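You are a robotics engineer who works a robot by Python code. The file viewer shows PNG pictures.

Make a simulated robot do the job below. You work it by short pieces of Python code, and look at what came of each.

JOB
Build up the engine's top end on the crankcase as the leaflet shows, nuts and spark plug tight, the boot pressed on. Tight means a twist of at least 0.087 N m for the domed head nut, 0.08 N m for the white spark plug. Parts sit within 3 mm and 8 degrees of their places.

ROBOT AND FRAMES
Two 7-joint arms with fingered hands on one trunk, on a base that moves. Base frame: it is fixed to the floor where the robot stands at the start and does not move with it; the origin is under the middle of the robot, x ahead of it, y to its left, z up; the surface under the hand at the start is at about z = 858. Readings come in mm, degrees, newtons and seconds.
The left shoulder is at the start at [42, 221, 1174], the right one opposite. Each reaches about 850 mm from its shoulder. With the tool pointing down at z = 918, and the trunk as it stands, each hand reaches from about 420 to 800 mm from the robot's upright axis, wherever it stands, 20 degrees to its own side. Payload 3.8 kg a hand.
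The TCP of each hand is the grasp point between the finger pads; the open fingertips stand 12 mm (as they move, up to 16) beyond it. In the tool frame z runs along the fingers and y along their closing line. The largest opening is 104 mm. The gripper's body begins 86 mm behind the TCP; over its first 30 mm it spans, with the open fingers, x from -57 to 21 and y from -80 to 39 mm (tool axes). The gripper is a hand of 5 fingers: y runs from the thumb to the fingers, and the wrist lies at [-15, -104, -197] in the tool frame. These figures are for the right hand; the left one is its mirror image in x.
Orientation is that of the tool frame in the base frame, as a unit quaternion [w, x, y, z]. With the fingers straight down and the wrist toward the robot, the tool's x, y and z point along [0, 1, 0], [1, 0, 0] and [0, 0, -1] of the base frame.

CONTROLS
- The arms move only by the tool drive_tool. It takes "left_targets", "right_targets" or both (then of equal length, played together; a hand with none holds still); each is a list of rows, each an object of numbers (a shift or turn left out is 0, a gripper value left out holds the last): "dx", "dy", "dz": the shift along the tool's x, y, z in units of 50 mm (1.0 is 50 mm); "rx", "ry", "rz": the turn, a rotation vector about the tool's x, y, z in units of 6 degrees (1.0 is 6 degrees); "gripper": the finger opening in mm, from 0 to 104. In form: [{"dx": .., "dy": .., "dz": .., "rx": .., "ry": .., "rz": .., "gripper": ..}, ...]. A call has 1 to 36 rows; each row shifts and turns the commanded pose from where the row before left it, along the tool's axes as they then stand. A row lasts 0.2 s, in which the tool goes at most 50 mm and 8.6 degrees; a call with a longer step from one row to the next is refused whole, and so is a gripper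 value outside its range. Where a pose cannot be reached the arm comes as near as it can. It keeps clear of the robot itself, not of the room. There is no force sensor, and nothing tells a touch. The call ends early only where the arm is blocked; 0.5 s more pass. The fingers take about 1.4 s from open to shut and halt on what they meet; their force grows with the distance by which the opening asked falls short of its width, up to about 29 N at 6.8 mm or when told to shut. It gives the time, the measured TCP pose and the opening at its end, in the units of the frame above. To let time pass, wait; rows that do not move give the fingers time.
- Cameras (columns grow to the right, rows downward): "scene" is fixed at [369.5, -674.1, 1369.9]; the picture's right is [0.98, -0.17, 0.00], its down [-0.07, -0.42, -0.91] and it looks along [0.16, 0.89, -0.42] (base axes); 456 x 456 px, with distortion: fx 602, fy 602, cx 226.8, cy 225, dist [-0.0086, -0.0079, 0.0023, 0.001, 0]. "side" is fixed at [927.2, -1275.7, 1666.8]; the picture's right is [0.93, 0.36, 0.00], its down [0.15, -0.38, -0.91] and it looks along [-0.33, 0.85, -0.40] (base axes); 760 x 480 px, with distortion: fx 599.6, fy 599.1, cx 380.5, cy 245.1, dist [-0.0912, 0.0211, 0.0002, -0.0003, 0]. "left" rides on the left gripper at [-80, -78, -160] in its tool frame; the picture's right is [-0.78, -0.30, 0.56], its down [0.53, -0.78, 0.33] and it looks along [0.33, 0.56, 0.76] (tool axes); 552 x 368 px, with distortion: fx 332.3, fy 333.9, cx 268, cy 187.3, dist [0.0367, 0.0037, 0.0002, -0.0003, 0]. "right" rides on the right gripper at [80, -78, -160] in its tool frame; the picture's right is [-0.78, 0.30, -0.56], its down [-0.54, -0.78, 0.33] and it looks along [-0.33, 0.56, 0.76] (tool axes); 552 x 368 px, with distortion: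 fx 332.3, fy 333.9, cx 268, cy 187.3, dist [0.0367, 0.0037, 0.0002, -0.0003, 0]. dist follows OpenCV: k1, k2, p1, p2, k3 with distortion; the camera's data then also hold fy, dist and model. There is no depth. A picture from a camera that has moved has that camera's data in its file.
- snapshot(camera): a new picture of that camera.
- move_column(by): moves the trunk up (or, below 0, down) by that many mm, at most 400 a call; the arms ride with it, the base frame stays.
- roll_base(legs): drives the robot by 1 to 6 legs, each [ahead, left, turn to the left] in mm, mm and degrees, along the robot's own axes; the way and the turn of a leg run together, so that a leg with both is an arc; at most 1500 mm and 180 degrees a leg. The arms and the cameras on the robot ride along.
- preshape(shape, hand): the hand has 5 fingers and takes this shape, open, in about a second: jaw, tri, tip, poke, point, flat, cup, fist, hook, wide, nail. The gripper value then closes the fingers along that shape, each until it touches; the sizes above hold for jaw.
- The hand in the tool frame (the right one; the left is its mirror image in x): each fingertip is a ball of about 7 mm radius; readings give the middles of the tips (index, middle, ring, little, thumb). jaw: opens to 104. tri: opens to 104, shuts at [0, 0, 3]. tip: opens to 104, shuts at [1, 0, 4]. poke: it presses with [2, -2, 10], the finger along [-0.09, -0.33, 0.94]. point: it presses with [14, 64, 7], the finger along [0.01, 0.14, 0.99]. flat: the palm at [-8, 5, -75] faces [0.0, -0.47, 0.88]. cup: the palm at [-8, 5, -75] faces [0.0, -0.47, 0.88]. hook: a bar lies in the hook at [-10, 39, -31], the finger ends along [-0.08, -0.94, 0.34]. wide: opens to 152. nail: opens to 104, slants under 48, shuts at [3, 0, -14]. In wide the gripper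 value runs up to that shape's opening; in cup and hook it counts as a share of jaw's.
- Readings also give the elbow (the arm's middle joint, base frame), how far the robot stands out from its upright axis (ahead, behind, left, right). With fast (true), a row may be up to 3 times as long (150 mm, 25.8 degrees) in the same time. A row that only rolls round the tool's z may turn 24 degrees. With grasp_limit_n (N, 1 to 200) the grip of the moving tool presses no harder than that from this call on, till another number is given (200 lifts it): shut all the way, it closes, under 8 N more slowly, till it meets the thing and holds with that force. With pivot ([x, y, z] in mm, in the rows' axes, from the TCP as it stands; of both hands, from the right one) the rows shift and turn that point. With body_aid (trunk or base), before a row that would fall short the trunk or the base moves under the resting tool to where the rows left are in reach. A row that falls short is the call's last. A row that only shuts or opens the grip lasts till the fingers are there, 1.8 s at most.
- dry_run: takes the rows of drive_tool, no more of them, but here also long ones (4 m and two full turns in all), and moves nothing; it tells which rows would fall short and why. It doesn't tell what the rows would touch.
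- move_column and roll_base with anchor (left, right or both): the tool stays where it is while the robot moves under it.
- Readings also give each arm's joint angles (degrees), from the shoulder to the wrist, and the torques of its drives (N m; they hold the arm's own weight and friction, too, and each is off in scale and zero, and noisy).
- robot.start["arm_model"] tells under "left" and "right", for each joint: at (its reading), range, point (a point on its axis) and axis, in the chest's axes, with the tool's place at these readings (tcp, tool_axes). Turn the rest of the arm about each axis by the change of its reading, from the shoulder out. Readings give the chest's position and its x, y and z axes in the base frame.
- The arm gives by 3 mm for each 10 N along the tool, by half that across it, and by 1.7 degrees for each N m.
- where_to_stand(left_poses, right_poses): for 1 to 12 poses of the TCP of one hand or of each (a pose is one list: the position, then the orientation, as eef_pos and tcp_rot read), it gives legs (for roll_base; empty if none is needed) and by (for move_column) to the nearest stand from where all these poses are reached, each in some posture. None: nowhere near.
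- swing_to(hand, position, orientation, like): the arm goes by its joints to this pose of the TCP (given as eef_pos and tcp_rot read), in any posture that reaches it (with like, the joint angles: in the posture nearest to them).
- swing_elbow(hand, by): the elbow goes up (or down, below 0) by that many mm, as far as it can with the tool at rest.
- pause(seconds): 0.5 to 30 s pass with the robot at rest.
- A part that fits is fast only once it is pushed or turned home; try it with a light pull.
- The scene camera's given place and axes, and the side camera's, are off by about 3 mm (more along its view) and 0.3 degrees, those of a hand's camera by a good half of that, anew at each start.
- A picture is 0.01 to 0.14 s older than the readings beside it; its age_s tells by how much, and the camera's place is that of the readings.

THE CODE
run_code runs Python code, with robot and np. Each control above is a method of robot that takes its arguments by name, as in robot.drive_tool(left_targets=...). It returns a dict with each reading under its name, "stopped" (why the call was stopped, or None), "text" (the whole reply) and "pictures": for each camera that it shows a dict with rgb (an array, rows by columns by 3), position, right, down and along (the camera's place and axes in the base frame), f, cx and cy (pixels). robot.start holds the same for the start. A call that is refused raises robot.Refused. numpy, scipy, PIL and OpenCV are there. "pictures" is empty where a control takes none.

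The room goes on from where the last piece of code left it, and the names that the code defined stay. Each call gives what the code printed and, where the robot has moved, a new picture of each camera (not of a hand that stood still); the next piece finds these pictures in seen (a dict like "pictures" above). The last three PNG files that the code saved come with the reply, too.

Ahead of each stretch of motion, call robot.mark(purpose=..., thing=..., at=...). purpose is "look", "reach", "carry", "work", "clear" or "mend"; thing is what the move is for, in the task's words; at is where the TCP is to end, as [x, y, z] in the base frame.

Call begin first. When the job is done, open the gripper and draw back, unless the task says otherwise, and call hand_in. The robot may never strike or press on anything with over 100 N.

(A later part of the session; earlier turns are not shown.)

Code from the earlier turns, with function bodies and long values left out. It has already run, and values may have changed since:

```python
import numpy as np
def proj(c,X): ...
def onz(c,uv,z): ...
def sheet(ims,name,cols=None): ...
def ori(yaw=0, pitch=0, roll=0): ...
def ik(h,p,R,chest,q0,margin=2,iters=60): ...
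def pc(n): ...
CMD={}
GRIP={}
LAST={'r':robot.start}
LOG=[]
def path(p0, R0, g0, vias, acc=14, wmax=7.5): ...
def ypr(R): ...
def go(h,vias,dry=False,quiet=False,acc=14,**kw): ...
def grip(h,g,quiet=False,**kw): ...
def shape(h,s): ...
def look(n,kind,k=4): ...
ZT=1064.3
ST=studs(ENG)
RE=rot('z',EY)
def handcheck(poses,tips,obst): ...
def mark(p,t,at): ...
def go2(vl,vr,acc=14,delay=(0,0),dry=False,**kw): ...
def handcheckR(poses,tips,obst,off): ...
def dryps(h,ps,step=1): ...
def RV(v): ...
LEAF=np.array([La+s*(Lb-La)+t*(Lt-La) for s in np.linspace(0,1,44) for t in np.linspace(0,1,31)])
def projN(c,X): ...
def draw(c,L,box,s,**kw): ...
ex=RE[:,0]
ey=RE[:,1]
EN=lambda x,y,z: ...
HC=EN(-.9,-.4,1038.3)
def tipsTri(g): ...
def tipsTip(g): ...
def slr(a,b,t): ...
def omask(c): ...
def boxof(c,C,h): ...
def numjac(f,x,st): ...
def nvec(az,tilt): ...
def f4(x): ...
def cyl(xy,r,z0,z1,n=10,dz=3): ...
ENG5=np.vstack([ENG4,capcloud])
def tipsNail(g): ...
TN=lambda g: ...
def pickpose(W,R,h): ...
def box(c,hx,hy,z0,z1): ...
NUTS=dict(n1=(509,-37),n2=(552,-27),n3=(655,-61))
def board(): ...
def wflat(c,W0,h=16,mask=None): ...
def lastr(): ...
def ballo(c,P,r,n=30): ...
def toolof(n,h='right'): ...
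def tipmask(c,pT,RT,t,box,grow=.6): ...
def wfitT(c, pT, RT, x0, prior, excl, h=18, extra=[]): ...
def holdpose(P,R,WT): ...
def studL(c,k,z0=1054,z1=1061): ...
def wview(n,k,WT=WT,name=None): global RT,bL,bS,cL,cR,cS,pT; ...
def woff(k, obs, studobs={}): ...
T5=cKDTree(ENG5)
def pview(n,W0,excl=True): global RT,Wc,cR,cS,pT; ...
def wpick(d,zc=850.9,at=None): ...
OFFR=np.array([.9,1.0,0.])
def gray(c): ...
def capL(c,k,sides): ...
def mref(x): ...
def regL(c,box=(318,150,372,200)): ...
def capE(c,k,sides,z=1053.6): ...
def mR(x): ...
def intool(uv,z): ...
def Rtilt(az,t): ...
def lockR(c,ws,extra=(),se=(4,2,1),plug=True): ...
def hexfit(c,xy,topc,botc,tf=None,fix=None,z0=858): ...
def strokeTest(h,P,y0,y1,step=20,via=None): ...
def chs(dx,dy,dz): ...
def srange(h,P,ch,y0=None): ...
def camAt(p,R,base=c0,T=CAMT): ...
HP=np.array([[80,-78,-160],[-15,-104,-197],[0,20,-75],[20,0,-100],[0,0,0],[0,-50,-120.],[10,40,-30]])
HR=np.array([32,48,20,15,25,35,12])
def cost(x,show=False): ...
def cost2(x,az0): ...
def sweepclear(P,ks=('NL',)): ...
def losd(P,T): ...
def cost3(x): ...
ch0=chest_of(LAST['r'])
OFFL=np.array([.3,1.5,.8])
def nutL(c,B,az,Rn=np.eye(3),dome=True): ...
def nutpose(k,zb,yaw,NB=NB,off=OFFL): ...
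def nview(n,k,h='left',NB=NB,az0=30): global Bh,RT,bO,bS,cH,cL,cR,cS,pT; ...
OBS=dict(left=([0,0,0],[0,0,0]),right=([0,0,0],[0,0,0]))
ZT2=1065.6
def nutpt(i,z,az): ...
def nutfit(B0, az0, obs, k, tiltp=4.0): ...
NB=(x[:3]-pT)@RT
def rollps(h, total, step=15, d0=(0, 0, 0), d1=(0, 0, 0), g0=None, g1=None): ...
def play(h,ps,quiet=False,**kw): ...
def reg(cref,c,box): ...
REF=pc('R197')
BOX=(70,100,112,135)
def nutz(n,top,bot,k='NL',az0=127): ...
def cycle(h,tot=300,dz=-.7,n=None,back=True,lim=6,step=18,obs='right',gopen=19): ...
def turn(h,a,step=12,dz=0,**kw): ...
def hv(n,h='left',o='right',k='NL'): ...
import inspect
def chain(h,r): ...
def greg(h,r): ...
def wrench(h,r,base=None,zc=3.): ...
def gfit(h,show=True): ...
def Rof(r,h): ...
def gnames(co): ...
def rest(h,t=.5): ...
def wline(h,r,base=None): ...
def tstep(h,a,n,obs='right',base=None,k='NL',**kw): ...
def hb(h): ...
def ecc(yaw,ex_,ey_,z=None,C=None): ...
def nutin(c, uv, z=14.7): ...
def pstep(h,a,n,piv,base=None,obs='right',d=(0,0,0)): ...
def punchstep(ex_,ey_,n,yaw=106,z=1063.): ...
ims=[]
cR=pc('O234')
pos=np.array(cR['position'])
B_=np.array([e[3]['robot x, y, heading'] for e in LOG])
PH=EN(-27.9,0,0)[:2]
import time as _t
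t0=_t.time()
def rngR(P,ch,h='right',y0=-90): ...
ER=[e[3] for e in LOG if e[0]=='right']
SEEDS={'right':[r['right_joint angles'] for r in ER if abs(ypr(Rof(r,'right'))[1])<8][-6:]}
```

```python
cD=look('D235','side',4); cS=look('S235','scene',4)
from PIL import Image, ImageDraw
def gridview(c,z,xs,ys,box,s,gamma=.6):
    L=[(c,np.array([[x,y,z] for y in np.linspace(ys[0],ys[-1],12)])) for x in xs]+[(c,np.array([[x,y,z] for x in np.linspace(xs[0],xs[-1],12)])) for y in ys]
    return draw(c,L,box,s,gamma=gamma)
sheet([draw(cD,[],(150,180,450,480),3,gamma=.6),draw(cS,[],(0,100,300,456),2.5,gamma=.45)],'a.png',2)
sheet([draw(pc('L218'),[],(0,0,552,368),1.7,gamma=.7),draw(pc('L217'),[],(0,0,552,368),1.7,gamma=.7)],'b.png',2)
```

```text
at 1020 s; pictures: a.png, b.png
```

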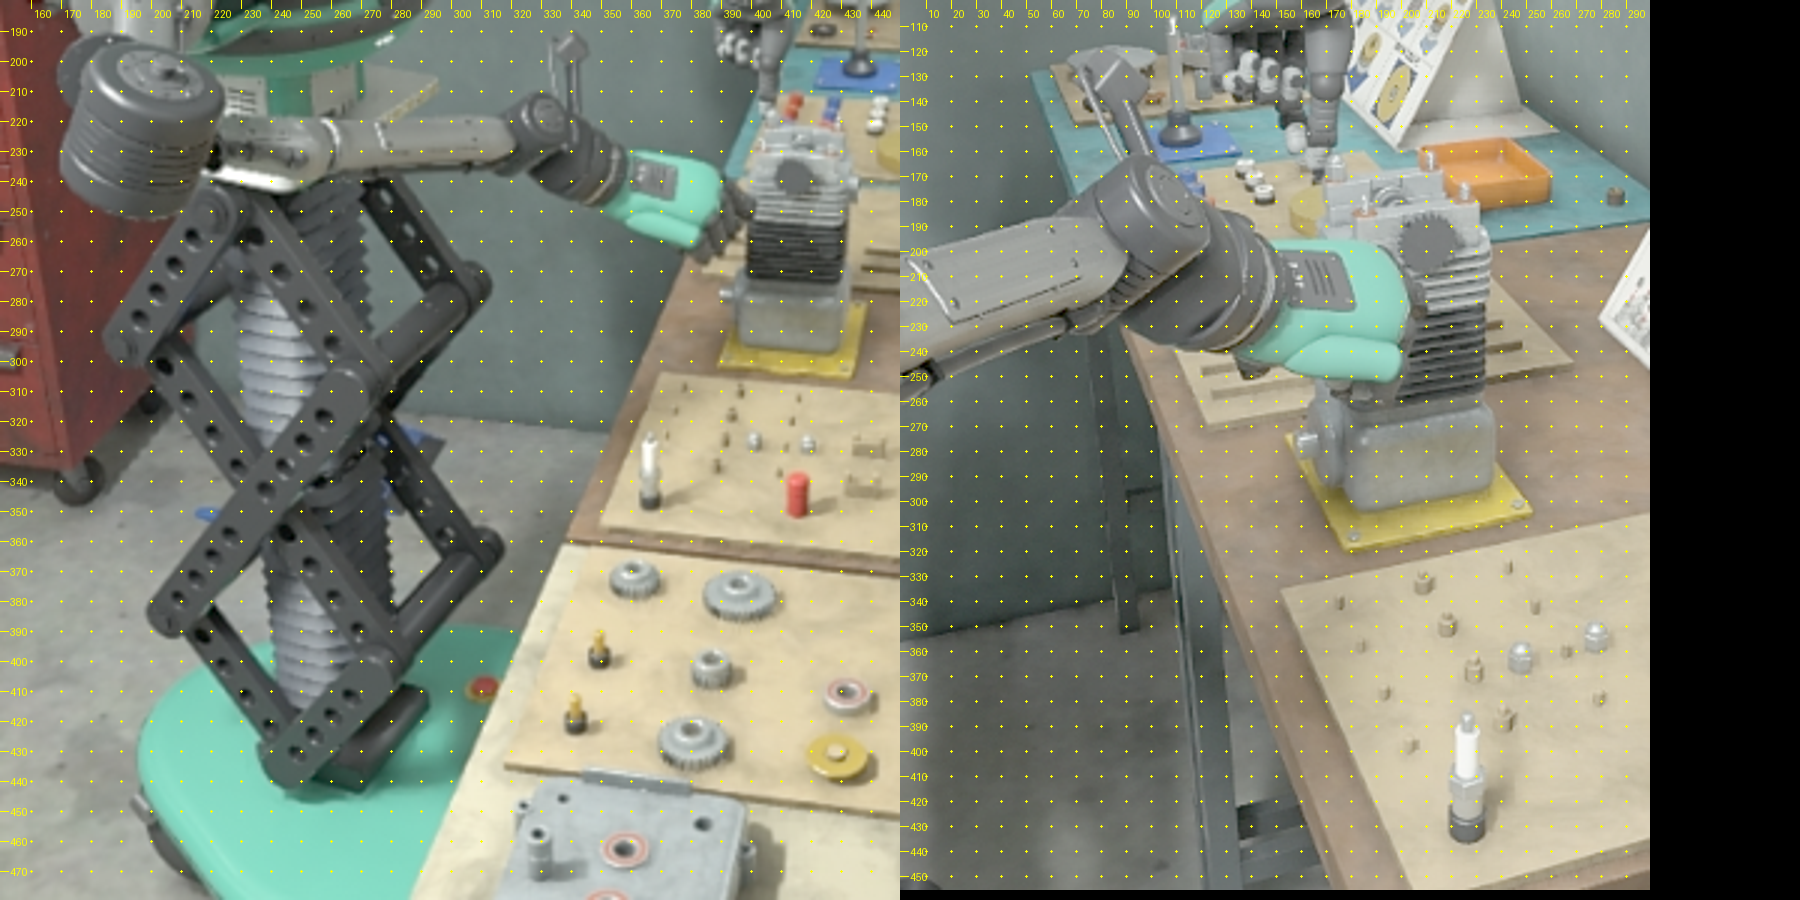

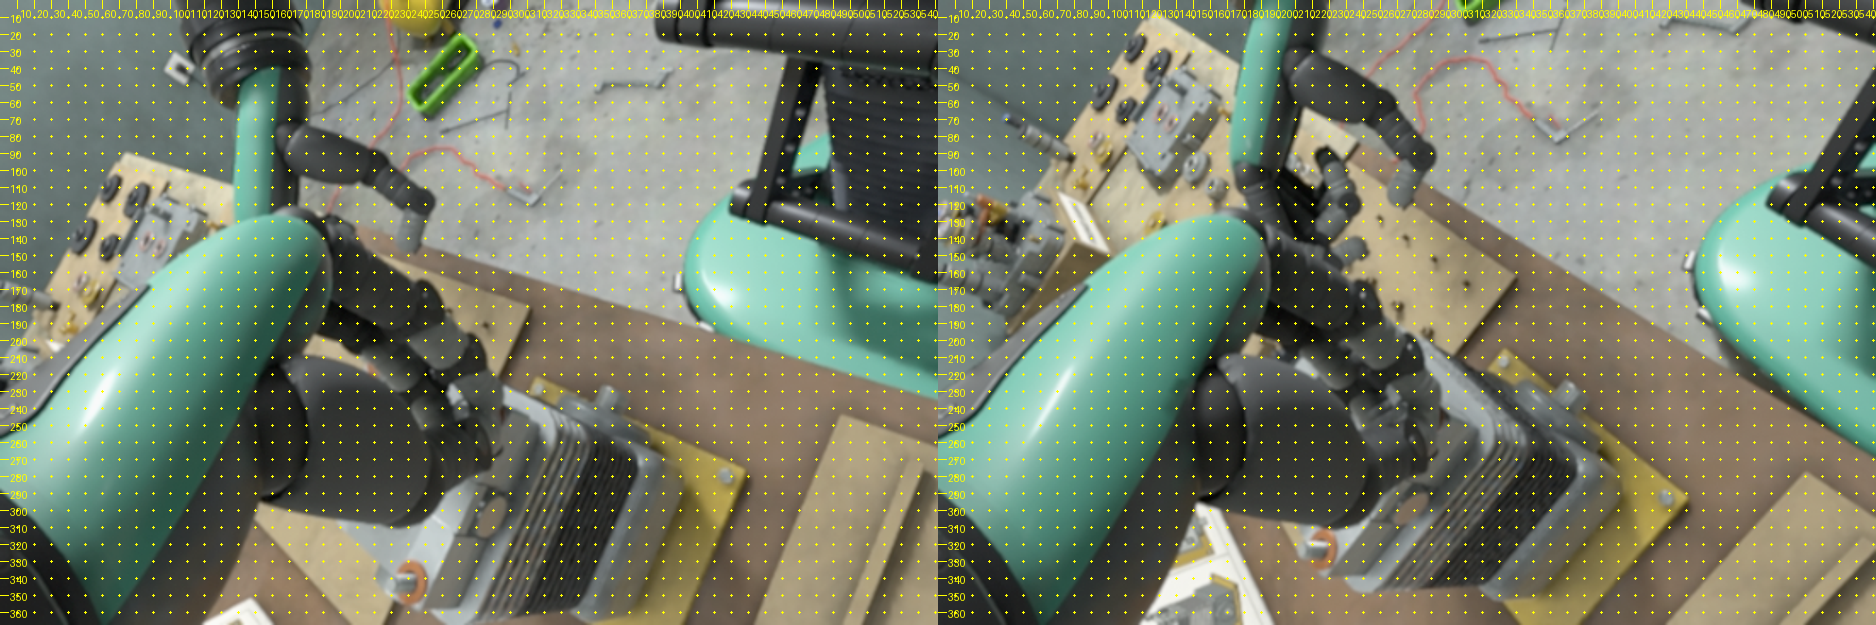

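```python
cS=look('S235','scene',12)
for uv,zs in (((109,285),(820,780,700)),((120,456),(0,100,200,300)),((133,424),(0,100,150,200,250)),((150,420),(0,100,150,200,250)),((135,445),(0,100,150,200,250)),((92,352),(0,)),((93,297),(150,200))):
    print(uv,[onz(cS,uv,z).round().tolist() for z in zs])
c=pc('L218')
for uv in ((405,160),(412,185),(440,197),(420,130),(480,213),(540,232)): print(uv,[onz(c,uv,z).round().tolist() for z in (100,160,220)])
for uv in ((195,425),(200,450),(215,470),(300,387),(240,395)): print(uv,[onz(cD,uv,z).round().tolist() for z in (100,160,220)])
sheet([draw(cS,[],(60,230,190,456),4.5,gamma=.4)],'a.png',1)
```

```text
(109, 285) [[321.0, 277.0, 820.0], [317.0, 346.0, 780.0], [310.0, 485.0, 700.0]]
(120, 456) [[286.0, 686.0, 0.0], [292.0, 587.0, 100.0], [298.0, 488.0, 200.0], [304.0, 388.0, 300.0]]
(133, 424) [[328.0, 812.0, 0.0], [331.0, 704.0, 100.0], [332.0, 650.0, 150.0], [334.0, 595.0, 200.0], [335.0, 541.0, 250.0]]
(150, 420) [[382.0, 821.0, 0.0], [381.0, 712.0, 100.0], [380.0, 658.0, 150.0], [380.0, 603.0, 200.0], [379.0, 548.0, 250.0]]
(135, 445) [[331.0, 723.0, 0.0], [334.0, 621.0, 100.0], [335.0, 570.0, 150.0], [336.0, 519.0, 200.0], [338.0, 468.0, 250.0]]
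(92, 352) [[189.0, 1212.0, 0.0]]
(93, 297) [[202.0, 1354.0, 150.0], [208.0, 1271.0, 200.0]]
(405, 160) [[114.0, -190.0, 100.0], [130.0, -164.0, 160.0], [145.0, -137.0, 220.0]]
(412, 185) [[181.0, -120.0, 100.0], [193.0, -97.0, 160.0], [205.0, -74.0, 220.0]]
(440, 197) [[176.0, -25.0, 100.0], [188.0, -7.0, 160.0], [201.0, 11.0, 220.0]]
(420, 130) [[-2.0, -208.0, 100.0], [19.0, -180.0, 160.0], [41.0, -153.0, 220.0]]
(480, 213) [[167.0, 90.0, 100.0], [180.0, 102.0, 160.0], [192.0, 114.0, 220.0]]
(540, 232) [[144.0, 227.0, 100.0], [158.0, 232.0, 160.0], [172.0, 236.0, 220.0]]
(195, 425) [[-397.0, 163.0, 100.0], [-346.0, 108.0, 160.0], [-295.0, 53.0, 220.0]]
(200, 450) [[-295.0, 56.0, 100.0], [-248.0, 5.0, 160.0], [-201.0, -46.0, 220.0]]
(215, 470) [[-185.0, -8.0, 100.0], [-142.0, -56.0, 160.0], [-99.0, -105.0, 220.0]]
(300, 387) [[-130.0, 531.0, 100.0], [-90.0, 462.0, 160.0], [-49.0, 393.0, 220.0]]
(240, 395) [[-337.0, 390.0, 100.0], [-289.0, 326.0, 160.0], [-240.0, 262.0, 220.0]]
at 1020 s; pictures: a.png
```

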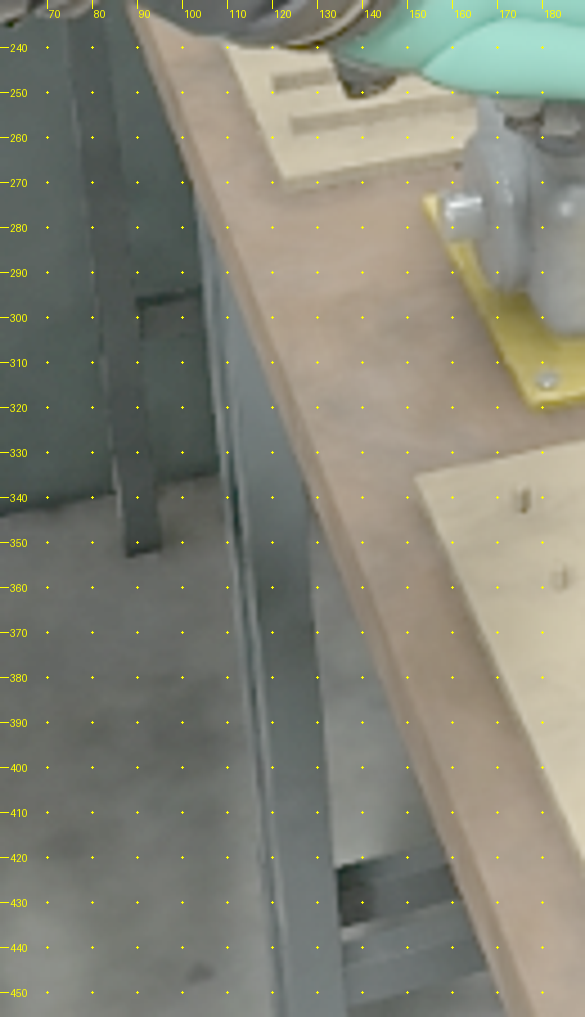

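```python
rb=LAST['r']; b0=np.array(rb['robot x, y, heading']); cp=np.array(rb['chest position']); CA=np.array(rb['chest axes']).T
print(ch0[1],CA)
def chb(x,y,hd,dz=0):
    Rz=RV([0,0,hd-b0[2]]); p=Rz@(cp-[b0[0],b0[1],0])+[x,y,dz]; return (p,Rz@CA)
for bs in ((15,235,11),(25,225,11),(0,235,11),(15,200,11)):
    ch=chb(*bs); print(bs,[(k,[o[0] for o in rngR([*P,z],ch,y0=-20)]) for k,P,z in (('FR',ST['FR'],1066),('FL',ST['FL'],1066),('NR',ST['NR'],1066),('PH',PH,1075))])
BS=(18,228,11); ch=chb(*BS)
q0=np.array(SEEDS['right'][-2])
for k,P in (('n1',(509.5,-37,870)),('n2',(552.7,-26.2,870)),('n3',(655.5,-61.3,870)),('plug',(460.2,-149.6,900)),('boot',(572.8,-115.9,885))):
    print(k,[(y,round(float(ik('right',np.array(P,float),ori(y,0),ch,q0,2,200)[1]),1)) for y in (-55,-25,-10,5,20,35,50)])
pO=EN(-76.5,95.7,998); RO=ori(12.5,6,-38); print(pO)
for c_ in (chb(*b0),ch):
    q,e=ik('left',pO,RO,c_,np.array([73,61,97,125,151,-28,84.])*[1,1,-1,1,1,1,1],2,300); print(q.round(),e)
print(rb['left_joint angles'],rb['right_joint angles'],robot.start['arm_model']['right']['at'],robot.start['arm_model']['left']['at'])
```

```text
[[ 1.    0.    0.04]
 [-0.    1.    0.  ]
 [-0.04 -0.    1.  ]] [[ 1.    0.    0.04]
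 [-0.    1.    0.  ]
 [-0.04 -0.    1.  ]]
(15, 235, 11) [('FR', [50, -300]), ('FL', [50, -290]), ('NR', [50, -290]), ('PH', [50, -290])]
(25, 225, 11) [('FR', [50, -290]), ('FL', [60, -290]), ('NR', [50, -290]), ('PH', [60, -290])]
(0, 235, 11) [('FR', [50, -300]), ('FL', [50, -290]), ('NR', [50, -290]), ('PH', [50, -290])]
(15, 200, 11) [('FR', [50, -290]), ('FL', [60, -290]), ('NR', [60, -290]), ('PH', [60, -290])]
n1 [(-55, 0.2), (-25, 0.0), (-10, 0.0), (5, 0.0), (20, 0.2), (35, 0.3), (50, 31.8)]
n2 [(-55, 0.1), (-25, 0.0), (-10, 0.0), (5, 0.0), (20, 0.2), (35, 2.7), (50, 34.3)]
n3 [(-55, 0.0), (-25, 0.0), (-10, 0.1), (5, 0.0), (20, 3.9), (35, 59.8), (50, 64.7)]
plug [(-55, 0.0), (-25, 0.3), (-10, 0.0), (5, 0.2), (20, 0.3), (35, 0.2), (50, 0.0)]
boot [(-55, 0.0), (-25, 0.0), (-10, 0.1), (5, 0.0), (20, 0.8), (35, 33.9), (50, 66.0)]
[381.23 260.05 998.  ]
[  95.   86. -126.  142.    5.  -36.  123.] 0.947747742969272
[  91.   43. -119.  136.    6.  -57.  140.] 0.0774271768448439
[119.6, 18.9, -124.3, 96.6, 109.6, -101.3, 170.9] [74.4, 61.4, -97.9, 126.0, -150.6, 28.7, -83.3] [109.22, 40.26, -53.28, 99.26, -105.99, 112.26, -130.12] [68.55, 52.09, -16.28, 115.41, 62.77, -115.17, 33.09]
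at 1020 s; pictures: none, as the robot has not moved
```

```python
BS=(15,215,11); chN=chb(*BS); chO=chb(*b0)
camL=np.array([-80,-78,-160.]); cL=pc('H233d'); pT,RT=toolof('H233d','left')
CAML={k:RT.T@(np.array(cL[k])-(pT if k=='position' else 0)) for k in('position','right','down','along')}; print(CAML)
for cam,(y_,pi_,ro_) in (((-140,165,1160),(-1,6,-38)),((-135,170,1160),(-15,6,-30)),((-135,170,1160),(-25,10,-25)),((-130,175,1165),(-30,15,-20))):
    R=ori(y_,pi_,ro_); p=EN(*cam)-R@CAML['position']; c=camAt(p,R,cL,CAML)
    qs=[ik('left',p,R,c_,np.array([100,40,-110,110,90,-80,80.]),2,300) for c_ in(chO,chN)]
    print(p.round(),[np.round(proj(c,np.array([*P,z]))).tolist() for P,z in((ST['FR'],1060),(ST['FL'],1060),(ST['NR'],1060),(PH,1026),(PH,1090))],handcheck([(p,R,24)],np.array(tipsTip(24))*[-1,1,1],ENG5),[(q.round().tolist(),round(e,1)) for q,e in qs])
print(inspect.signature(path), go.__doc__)
```

```text
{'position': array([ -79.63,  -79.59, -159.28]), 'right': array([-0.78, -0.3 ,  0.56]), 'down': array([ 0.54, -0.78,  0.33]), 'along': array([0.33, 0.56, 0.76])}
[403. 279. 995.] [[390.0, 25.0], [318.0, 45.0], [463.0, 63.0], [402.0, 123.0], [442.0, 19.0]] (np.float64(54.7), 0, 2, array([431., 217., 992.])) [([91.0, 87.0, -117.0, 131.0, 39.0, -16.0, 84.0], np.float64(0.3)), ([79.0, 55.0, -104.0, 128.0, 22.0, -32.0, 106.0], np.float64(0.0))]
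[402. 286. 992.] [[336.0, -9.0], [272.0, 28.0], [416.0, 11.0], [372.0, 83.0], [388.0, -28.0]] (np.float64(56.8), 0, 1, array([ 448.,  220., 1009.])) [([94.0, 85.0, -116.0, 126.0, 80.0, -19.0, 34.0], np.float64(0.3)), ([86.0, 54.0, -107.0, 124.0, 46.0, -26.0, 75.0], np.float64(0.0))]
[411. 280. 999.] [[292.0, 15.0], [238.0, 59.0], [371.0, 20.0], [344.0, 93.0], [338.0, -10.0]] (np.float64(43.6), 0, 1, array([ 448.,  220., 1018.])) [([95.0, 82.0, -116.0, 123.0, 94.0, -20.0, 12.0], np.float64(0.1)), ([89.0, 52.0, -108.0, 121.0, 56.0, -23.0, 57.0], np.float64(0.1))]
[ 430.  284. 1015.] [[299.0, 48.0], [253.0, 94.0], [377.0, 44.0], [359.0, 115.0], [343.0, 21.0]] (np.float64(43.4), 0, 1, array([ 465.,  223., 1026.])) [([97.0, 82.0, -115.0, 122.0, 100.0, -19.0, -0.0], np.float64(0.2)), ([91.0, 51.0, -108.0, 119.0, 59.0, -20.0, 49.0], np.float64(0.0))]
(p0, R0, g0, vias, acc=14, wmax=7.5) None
at 1020 s; pictures: none, as the robot has not moved
```

```python
from scipy.optimize import minimize
ST['PH']=np.array((HC+ex*1.2-ey*.2)[:2]); print(ST['PH'],PH,HP.shape,HR.min(),HR.max())
HPL=HP*[-1,1,1]
TGS=np.array([[*ST['FR'],1060],[*ST['FL'],1060],[*ST['NR'],1060],[*ST['PH'],1026],[*ST['PH'],1095]])
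def ocost(x,show=False):
    R=ori(*x[3:6]); p=x[:3]; c=camAt(p,R,cL,CAML); uv=projN(c,TGS); P=p+HPL@R.T
    ce=RE.T@(c['position']-EN(0,0,0)); sw=sweepclear(P,('FR','FL','NR','PH'))-HR; de=T5.query(P)[0]-HR
    f=((ce-[-135,168,1150])**2/[15**2,15**2,20**2]).sum()+(np.maximum(0,55-uv[:,1])**2).sum()/25+(np.maximum(0,300-uv[:,0])**2).sum()/100+(np.maximum(0,uv[:,0]-490)**2).sum()/50+(np.maximum(0,45-sw)**2).sum()/25+(np.maximum(0,45-de)**2).sum()/25+((x[3]+5)/25)**2+((x[5]+30)/25)**2+((x[4]-15)/25)**2
    if show: print(x.round(1),'cam',ce.round(),uv.round().tolist(),'sweep',sw.min().round(),'engine',de.min().round())
    return f
s=minimize(ocost,[403,285,1000,-5,15,-35],method='Powell'); xo=s.x; ocost(xo,True)
pO,RO=xo[:3].round(),ori(*xo[3:].round())
for c_ in(chO,chN): q,e=ik('left',pO,RO,c_,np.array([100,40,-110,110,90,-80,80.]),2,300); print(q.round(),round(e,1))
```

```text
[474.68 179.8 ] [446.86 175.12] (7, 3) 12 48
[ 421.4  286.  1008.5    5.4   12.2  -43.1] cam [-141.  175. 1158.] [[418.0, 85.0], [349.0, 96.0], [491.0, 125.0], [400.0, 153.0], [438.0, 55.0]] sweep 44.0 engine 45.0
[  88.   88. -117.  131.   -3.  -14.  126.] 0.2
[  72.   57. -100.  128.    4.  -32.  120.] 0.0
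at 1020 s; pictures: none, as the robot has not moved
```

```python
ST['PH']=np.array((HC+ex*(1.2-27.9)-ey*.2)[:2]); TGS=np.array([[*ST['FR'],1060],[*ST['FL'],1060],[*ST['NR'],1060],[*ST['PH'],1026],[*ST['PH'],1095]])
s=minimize(ocost,xo,method='Powell'); xo=s.x; ocost(xo,True); pO,RO=xo[:3].round(),ori(*xo[3:].round())
NUTS.pop('n4',None)
ENG6=np.vstack([ENG5,cyl(ST['NL'],7,1055,1070)])
vl=[dict(p=np.array([418,290,1068.]),R=slr(CMD['left'][1],RO,.4) if False else ori(62,5,-14),v=22),dict(p=pO,R=RO,v=22)]
vr=[dict(p=np.array([445,15,985.]),R=ori(18,3,20),v=22),dict(p=np.array([506,-40,925.]),R=ori(30,0),v=22)]
P=go2(vl,vr,dry=True)
print(handcheck(P['left'],np.array(tipsTip(24))*[-1,1,1],ENG6), handcheckR(P['right'],tipsTip(24),np.vstack([ENG6,board()]),OFFR))
```

```text
[ 419.3  285.9 1003.6    3.9   11.1  -41.4] cam [-139.  173. 1157.] [[416.0, 70.0], [346.0, 83.0], [490.0, 109.0], [427.0, 162.0], [477.0, 55.0]] sweep 44.0 engine 45.0
17 every row is in reach
left fingertips at the last pose, as now bent (base frame): [[441.0, 285.0, 1006.0], [408.0, 323.0, 1033.0], [405.0, 340.0, 1028.0], [403.0, 353.0, 1026.0], [401.0, 283.0, 999.0]]
right fingertips at the last pose, as now bent (base frame): [[522.0, -25.0, 936.0], [509.0, -47.0, 971.0], [514.0, -62.0, 978.0], [518.0, -72.0, 984.0], [489.0, -46.0, 938.0]]
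(np.float64(8.8), 0, 13, array([ 436.,  212., 1070.])) (np.float64(41.7), 16, 2, array([515., -33., 873.]))
at 1020 s; pictures: scene, side
```

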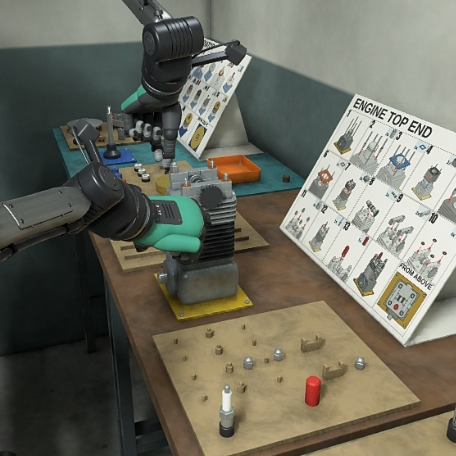

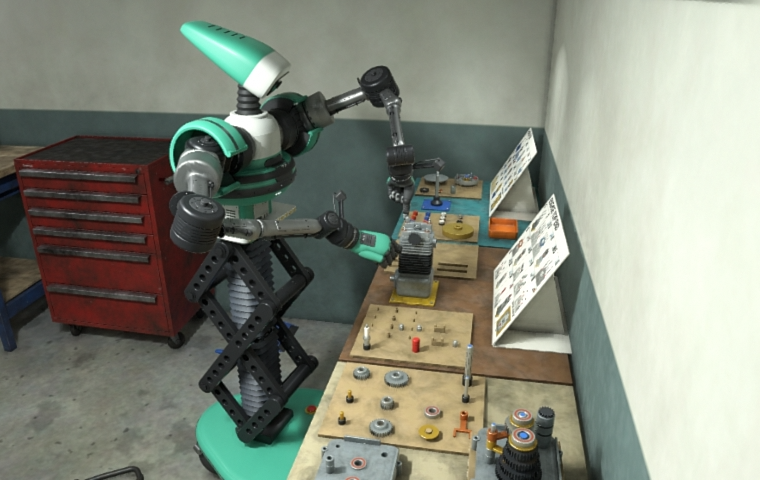

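```python
mark('reach','domed head nut',vr[-1]['p'])
r=go2(vl,vr)
if not r['stopped']:
    r=robot.roll_base(legs=[[23,104.5,11.3]],anchor='both'); LAST['r']=r
    print(r['stopped'],r['text'][:300]); print(r['robot x, y, heading'],r['chest position'])
    for h in('left','right'): print(h,np.round(np.array(r[h+'_eef_pos'])-CMD[h][0],1),ypr(Rof(r,h)).round(1),ypr(CMD[h][1]).round(1),r[h+'_joint angles'])
```

```text
left t 1024.6 cmd [ 419.  286. 1004.] read-cmd [ 0.4 -0.7  1.5] rot [-0.22 -0.06  0.03] ypr [  4.08 -11.04 -41.23] w 25.7 stop None
   q [99.0, 87.6, -127.8, 130.8, 3.3, -14.5, 119.5] tq [7.38, 0.3, 5.12, 1.58, -0.14, 0.35, -0.07] chest [-20.3, 107.4, 1272.4]
   tips [[0.1, 20.0, 3.3], [8.6, -4.7, -47.2], [24.5, -7.0, -54.8], [35.8, -8.4, -61.9], [0.3, -19.9, 3.4]]
right t 1024.6 cmd [506. -40. 925.] read-cmd [ 1.3  2.8 -2. ] rot [0.21 0.14 0.1 ] ypr [30.1   0.02  0.26] w 22.8 stop None
   q [93.8, 50.4, -117.5, 103.4, -121.6, 32.4, -137.9] tq [12.47, -1.87, 5.89, -0.77, -0.17, -0.55, -0.12] chest [-20.3, 107.4, 1272.4]
   tips [[3.9, 19.2, -13.0], [-9.4, -2.1, -47.5], [-24.9, -7.3, -54.7], [-36.2, -8.6, -61.4], [1.8, -19.8, -15.2]]
None time_s: 1027.3
left_eef_pos: [421.0, 288.6, 1003.8]
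left_tcp_rot: [0.317, 0.659, 0.66, -0.173]
left_gripper_width: 25.7
left_shape: tip
left_fingertips: [[0.1, 20.0, 3.3], [8.6, -4.7, -47.2], [24.5, -7.0, -54.8], [35.8, -8.4, -61.9], [0.3, -19.9, 3.4]]
left_joint angles: [87.1, 53.8, -114.4, 127.7, 
[11.5, 217.4, 11.1] [-6.9, 209.7, 1273.5]
left [ 2.   2.6 -0.2] [  4.2 -10.9 -41.2] [  4. -11. -41.] [87.1, 53.8, -114.4, 127.7, 0.9, -32.5, 130.5]
right [ 0.5  3.5 -2.3] [30.4 -0.4  0.1] [30.  0.  0.] [96.1, 85.5, -120.6, 112.7, -112.9, 29.2, -161.0]
at 1027 s; pictures: scene, right, left, side
```

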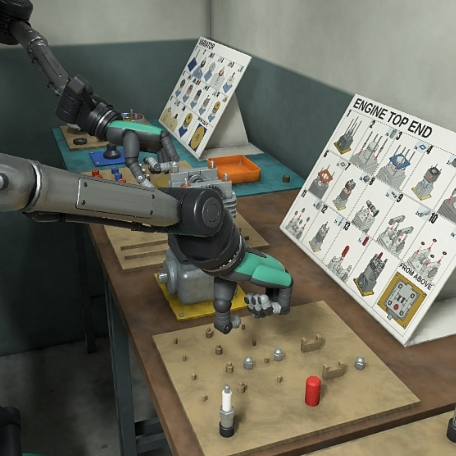

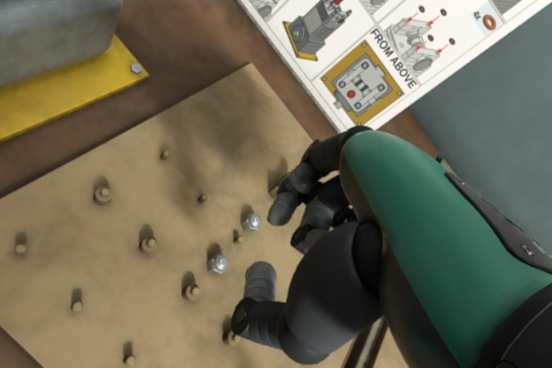

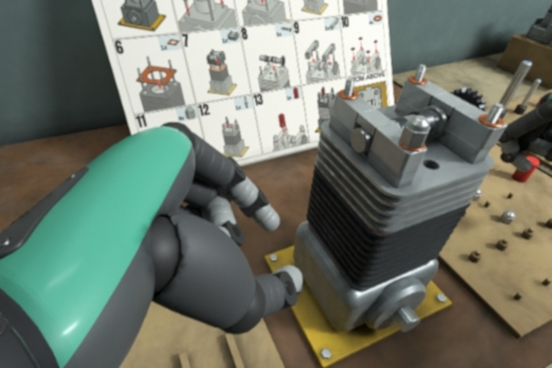

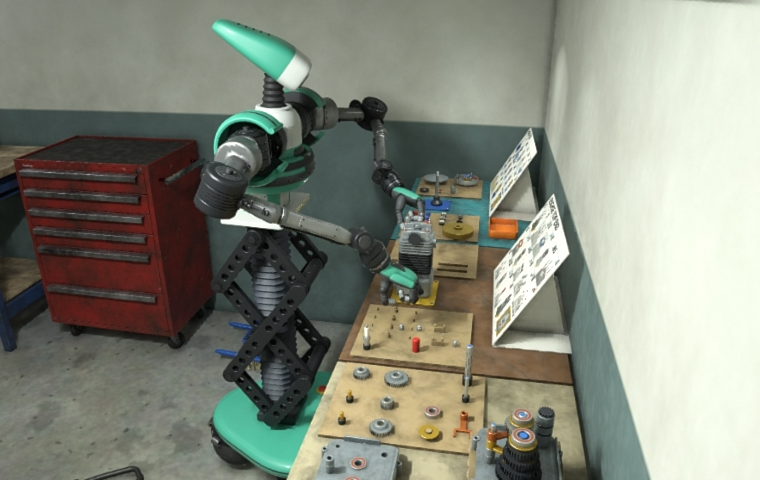

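```python
cL=look('L236','left',8); cR=look('R236','right',6); cS=look('S236','scene',6)
bL,LL=lockR(cL,['FR','FL','NR'])
N1=np.array([509.5,-37,858.]); N2=np.array([552.7,-26.2,858.])
L=nutL(cR,N1,5.4)+nutL(cR,N2,20.6)
sheet([draw(bL,LL+nutL(bL,np.array([*ST['NL'],1055.3]),14)+[l for k in('FR','FL','NR') for l in studL(bL,k,1055,1060)],(325,50,525,190),6,gamma=.7),draw(cR,L,(195,205,275,285),9,gamma=.7)],'a.png',2)
```

```text
fit [-1.69  0.04  2.12  0.01 -0.07 -0.05] sd [0.73 0.68 0.7  0.11 0.13 0.12]
 line res [-0.06, 0.12, 0.16, -0.07]
at 1027 s; pictures: none, as the robot has not moved
```

View /workdir/runs/start0/a.png

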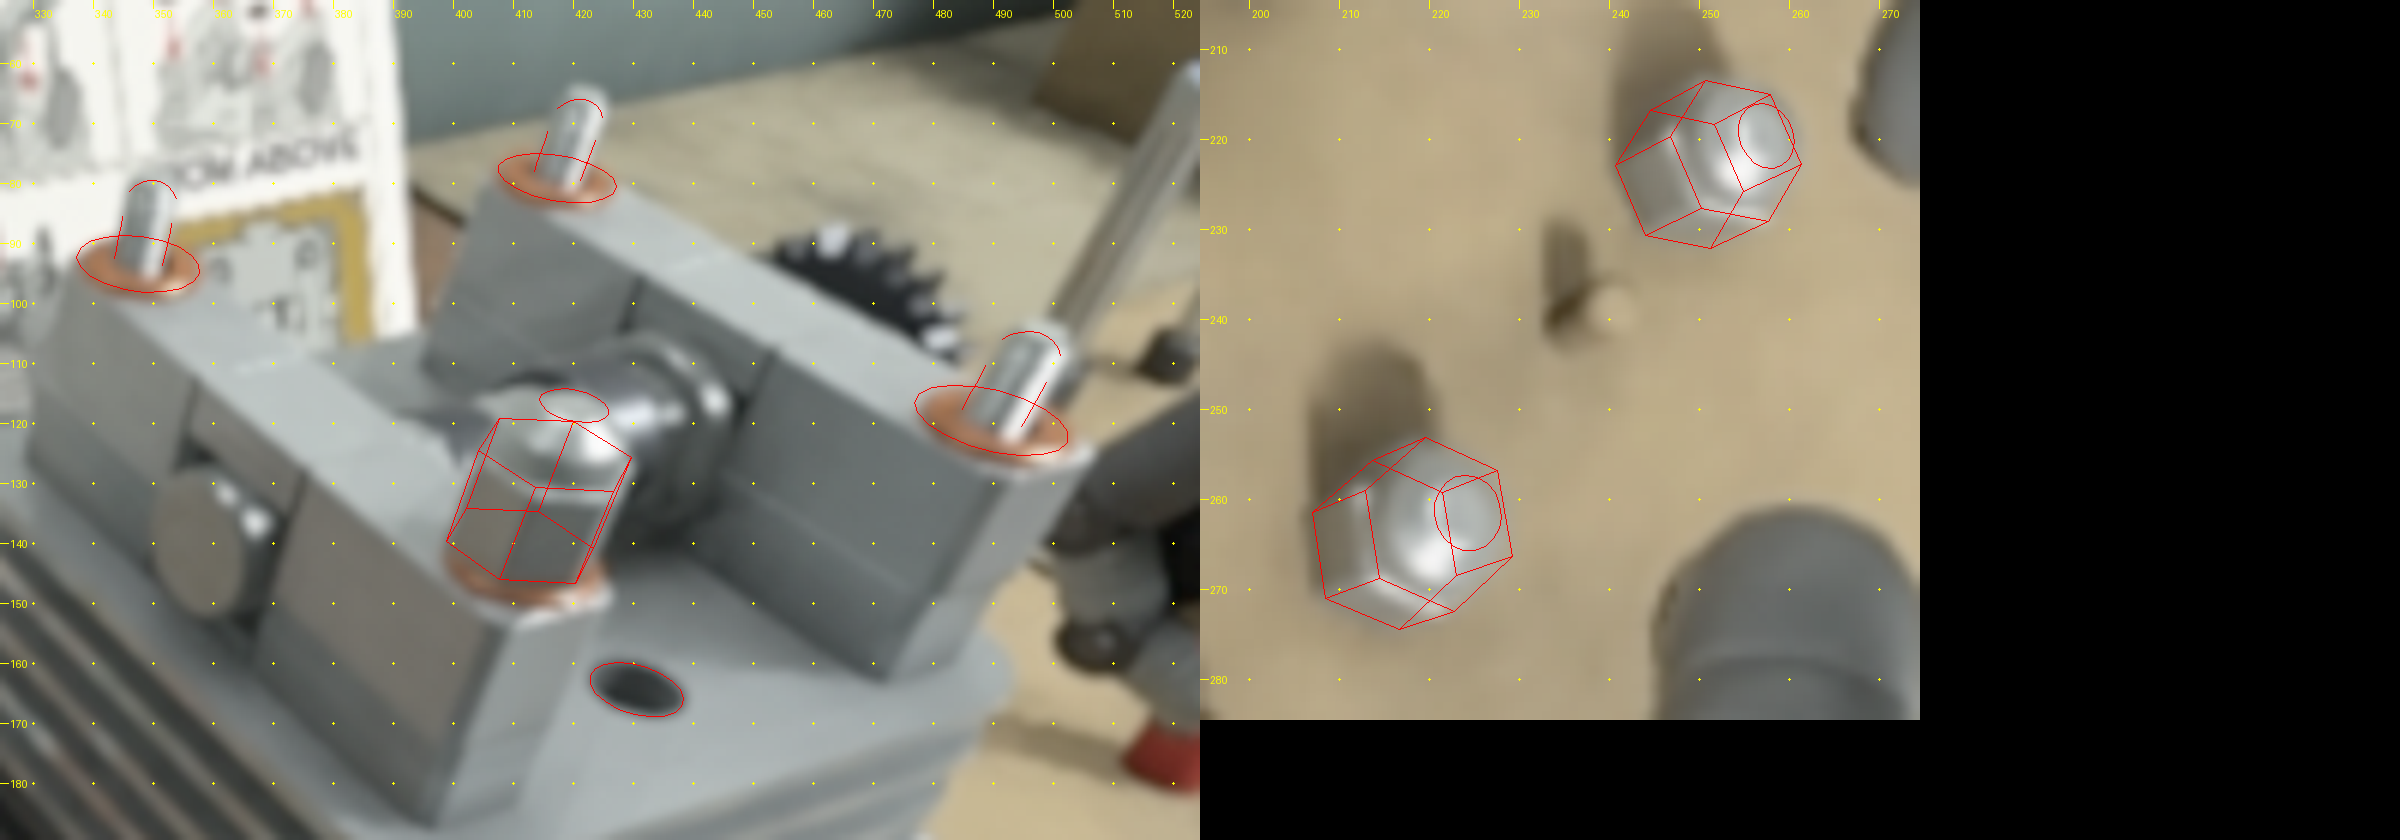

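```python
REF2,bREF2,BOX2=pc('L236'),bL,(340,120,400,185)
pT,RT=toolof('R236','right'); offR=pT-CMD['right'][0]; print('off',offR.round(1))
R=ori(35,0); tg=np.array([509.5,-37,870.])-R@[0,.9,0]
mark('reach','domed head nut',tg)
NUTS.pop('n1',None)
shape('right','tri'); 
vi=[dict(p=tg-offR+[0,0,28],R=R,g=40,v=12),dict(p=tg-offR+[0,0,3.5],g=24,v=8)]
ps=path(*CMD['right'],GRIP['right'],vi); print([round(p[2]) for p in ps], min(handcheckR([q],tipsTri(q[2]),board(),offR)[0] for q in ps))
r=go('right',vi)
cR=look('R237','right',5); pT,RT=toolof('R237','right'); print('nut in tool',(RT.T@(N1-pT)).round(1),pT)
sheet([draw(cR,nutL(cR,N1,5.4),(225,205,305,285),9,gamma=.7)],'a.png',1)
```

```text
off [ 0.9  3.3 -1. ]
right t 1028.2 cmd [506. -40. 925.] read-cmd [ 2.2  2.9 -2.3] rot [ 0.3  -0.17  0.35] ypr [30.35 -0.3   0.17] w 97.1 stop None
   q [96.1, 85.5, -120.6, 112.7, -112.9, 29.3, -160.9] tq [6.91, -2.06, 5.8, 0.14, -0.05, -0.73, -0.13] chest [-6.9, 208.1, 1272.7]
   tips [[7.1, 58.5, 2.7], [-9.3, 55.1, 5.0], [-24.9, -7.3, -54.7], [-36.2, -8.6, -61.4], [1.7, -58.0, 1.5]]
[40, 40, 24, 24, 24, 24] -1.8
right t 1030.2 cmd [507.91 -40.82 874.51] read-cmd [ 1.49  4.72 -1.31] rot [ 0.46 -0.37  0.38] ypr [35.38 -0.56  0.16] w 25.0 stop None
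   q [90.1, 79.6, -122.8, 105.2, -108.5, 19.6, -168.8] tq [6.92, -0.73, 4.53, -0.09, -0.09, -0.45, -0.15] chest [-7.2, 208.2, 1272.7]
   tips [[7.9, 17.4, 2.9], [-8.7, 14.8, 2.0], [-24.5, -7.1, -55.9], [-36.4, -7.8, -63.1], [-0.1, -19.1, 1.7]]
nut in tool [ 0.  -1.1 15.3] [510.31 -36.52 873.36]
at 1030 s; pictures: scene, right, side, a.png
```

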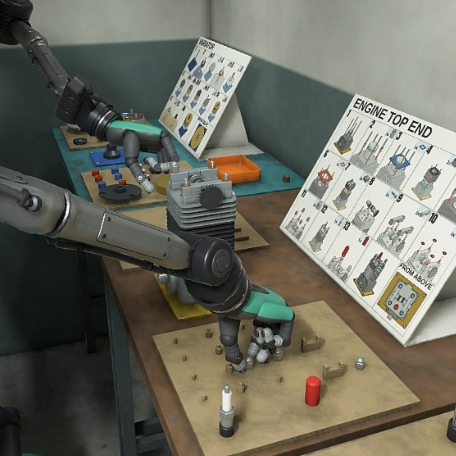

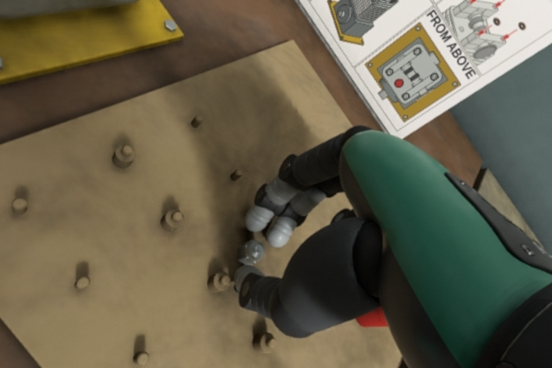

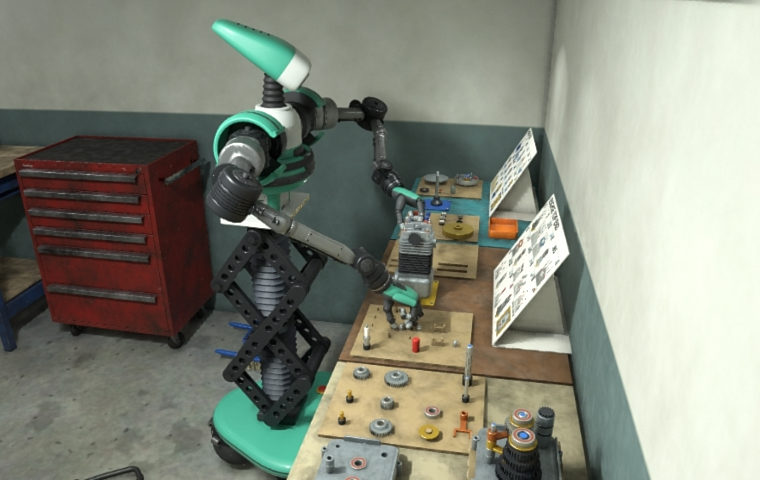

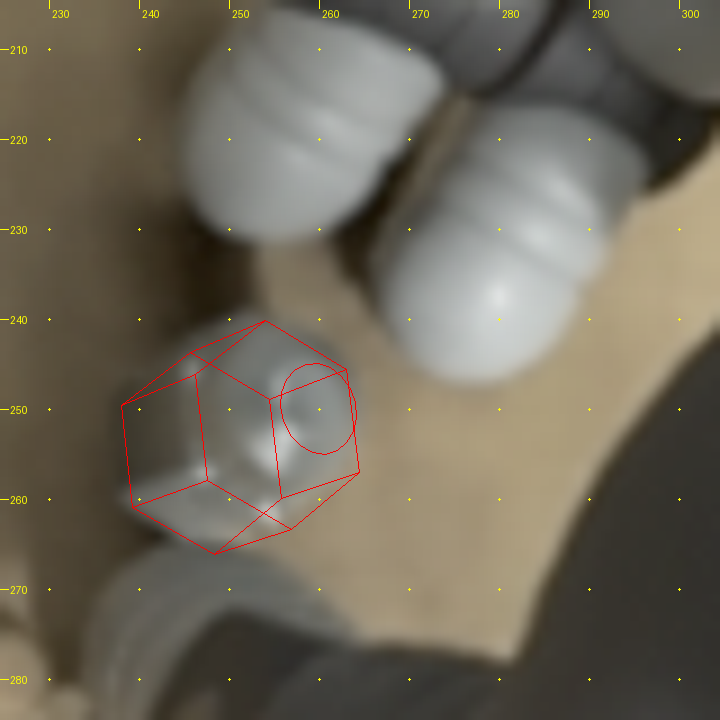

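```python
wline('right',LAST['r'])
R=CMD['right'][1]
go('right',[dict(p=CMD['right'][0]+R@[0,-1.5,0]+[0,0,-3.4],g=17,v=3)],quiet=True)
r=grip('right',0,quiet=True,grasp_limit_n=6); wline('right',r)
cR=look('R238','right',5); pT,RT=toolof('R238','right'); print('nut in tool',(RT.T@(N1-pT)).round(1),pT)
sheet([draw(cR,[],(225,205,305,285),9,gamma=.7),draw(cR,nutL(cR,N1,5.4),(225,205,305,285),9,gamma=.7)],'a.png',2)
```

```text
1030.2 yaw 35 w 25.0 F [-0.  -1.1  1.1] Mxy [-0. -0.] twist -0.056 [7.9, 17.4, 2.9] [-8.7, 14.8, 2.0] [-0.1, -19.1, 1.7] z 873.2
1032.1 yaw 35 w 1.5 F [0.2 0.4 3. ] Mxy [-0.  0.] twist -0.102 [9.0, 7.8, 4.1] [-9.0, 6.5, 4.3] [0.4, -12.9, 4.4] z 870.4
nut in tool [-0.6  0.7 13.8] [508.51 -37.02 871.84]
at 1032 s; pictures: scene, right, side, a.png
```

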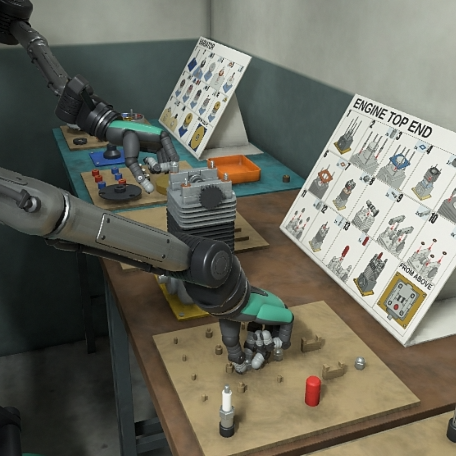

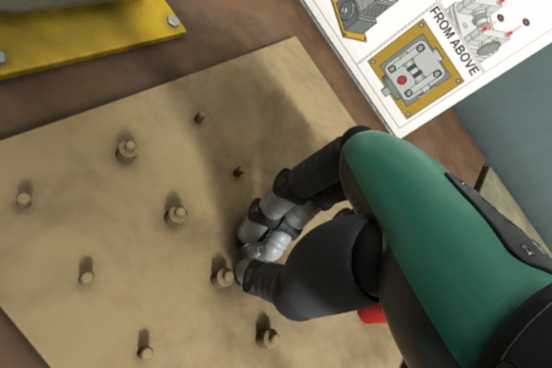

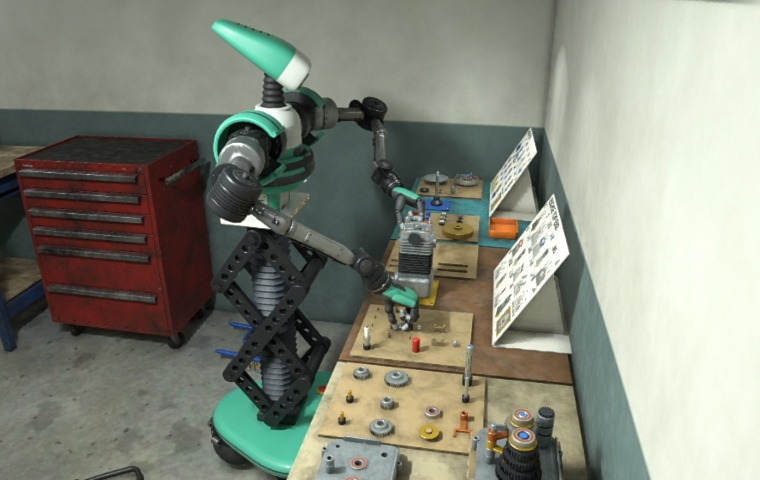

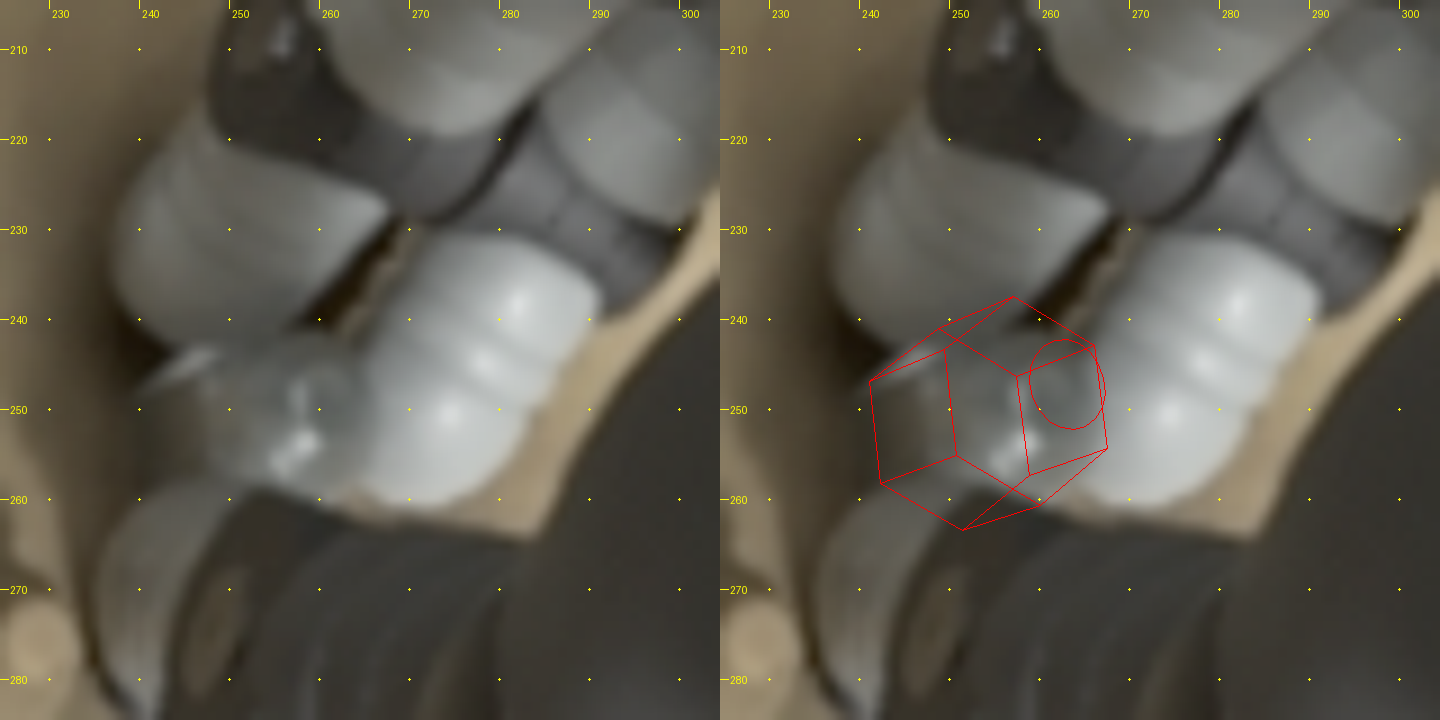

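```python
NBR=np.array([0,-1.2,12.3])
def carry(k,yaw,zb=1073.,off=None):
    p0=CMD['right'][0]; R=ori(yaw,0); p=np.array([*ST[k],zb])-R@NBR-off
    m=p0+(p-p0)*.33; m[2]=1030; m[1]=min(m[1],45); m2=p0+(p-p0)*.8; m2[2]=p[2]+16
    return [dict(p=p0+[0,0,2.4],v=1.2),dict(p=p0+[0,0,30],v=12),dict(p=m,R=slr(CMD['right'][1],R,.5) if False else R,v=34),dict(p=m2,v=26),dict(p=p,R=R,v=10)]
offR=np.array([1.2,2.5,0.]); vi=carry('FR',38,off=offR); ps=path(*CMD['right'],0,vi)
ck=handcheckR(ps[6:],tipsTri(4),np.vstack([ENG6,LEAF,board()]),offR); print(len(ps),ck,dryps('right',ps)[:200])
if ck[0]>3:
    mark('carry','domed head nut',vi[-1]['p']); r=go('right',vi)
```

```text
19 (np.float64(12.6), 12, 19, array([ 508.,  154., 1062.])) every row is in reach
right fingertips at the last pose, as now bent (base frame): [[511.0, 169.0, 1080.0], [522.0, 154.0, 1080.0], [520.0, 133.0, 1139.0], [526.0, 123.0, 1146.0], [500.0, 148.0, 1080.
right t 1036.9 cmd [ 510.34  153.87 1085.3 ] read-cmd [-0.44  1.13 -1.1 ] rot [0.41 0.06 0.56] ypr [38.56 -0.21  0.36] w 3.1 stop None
   q [108.9, 61.8, -107.6, 118.3, -104.9, 51.8, -144.1] tq [10.99, -3.88, 6.54, -1.78, -0.21, -0.63, -0.13] chest [-4.4, 208.9, 1274.0]
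   tips [[9.2, 9.0, 3.9], [-8.3, 5.8, 3.5], [-24.7, -3.9, -66.2], [-37.0, -6.5, -69.4], [2.1, -11.5, 3.3]]
at 1037 s; pictures: scene, right, side
```

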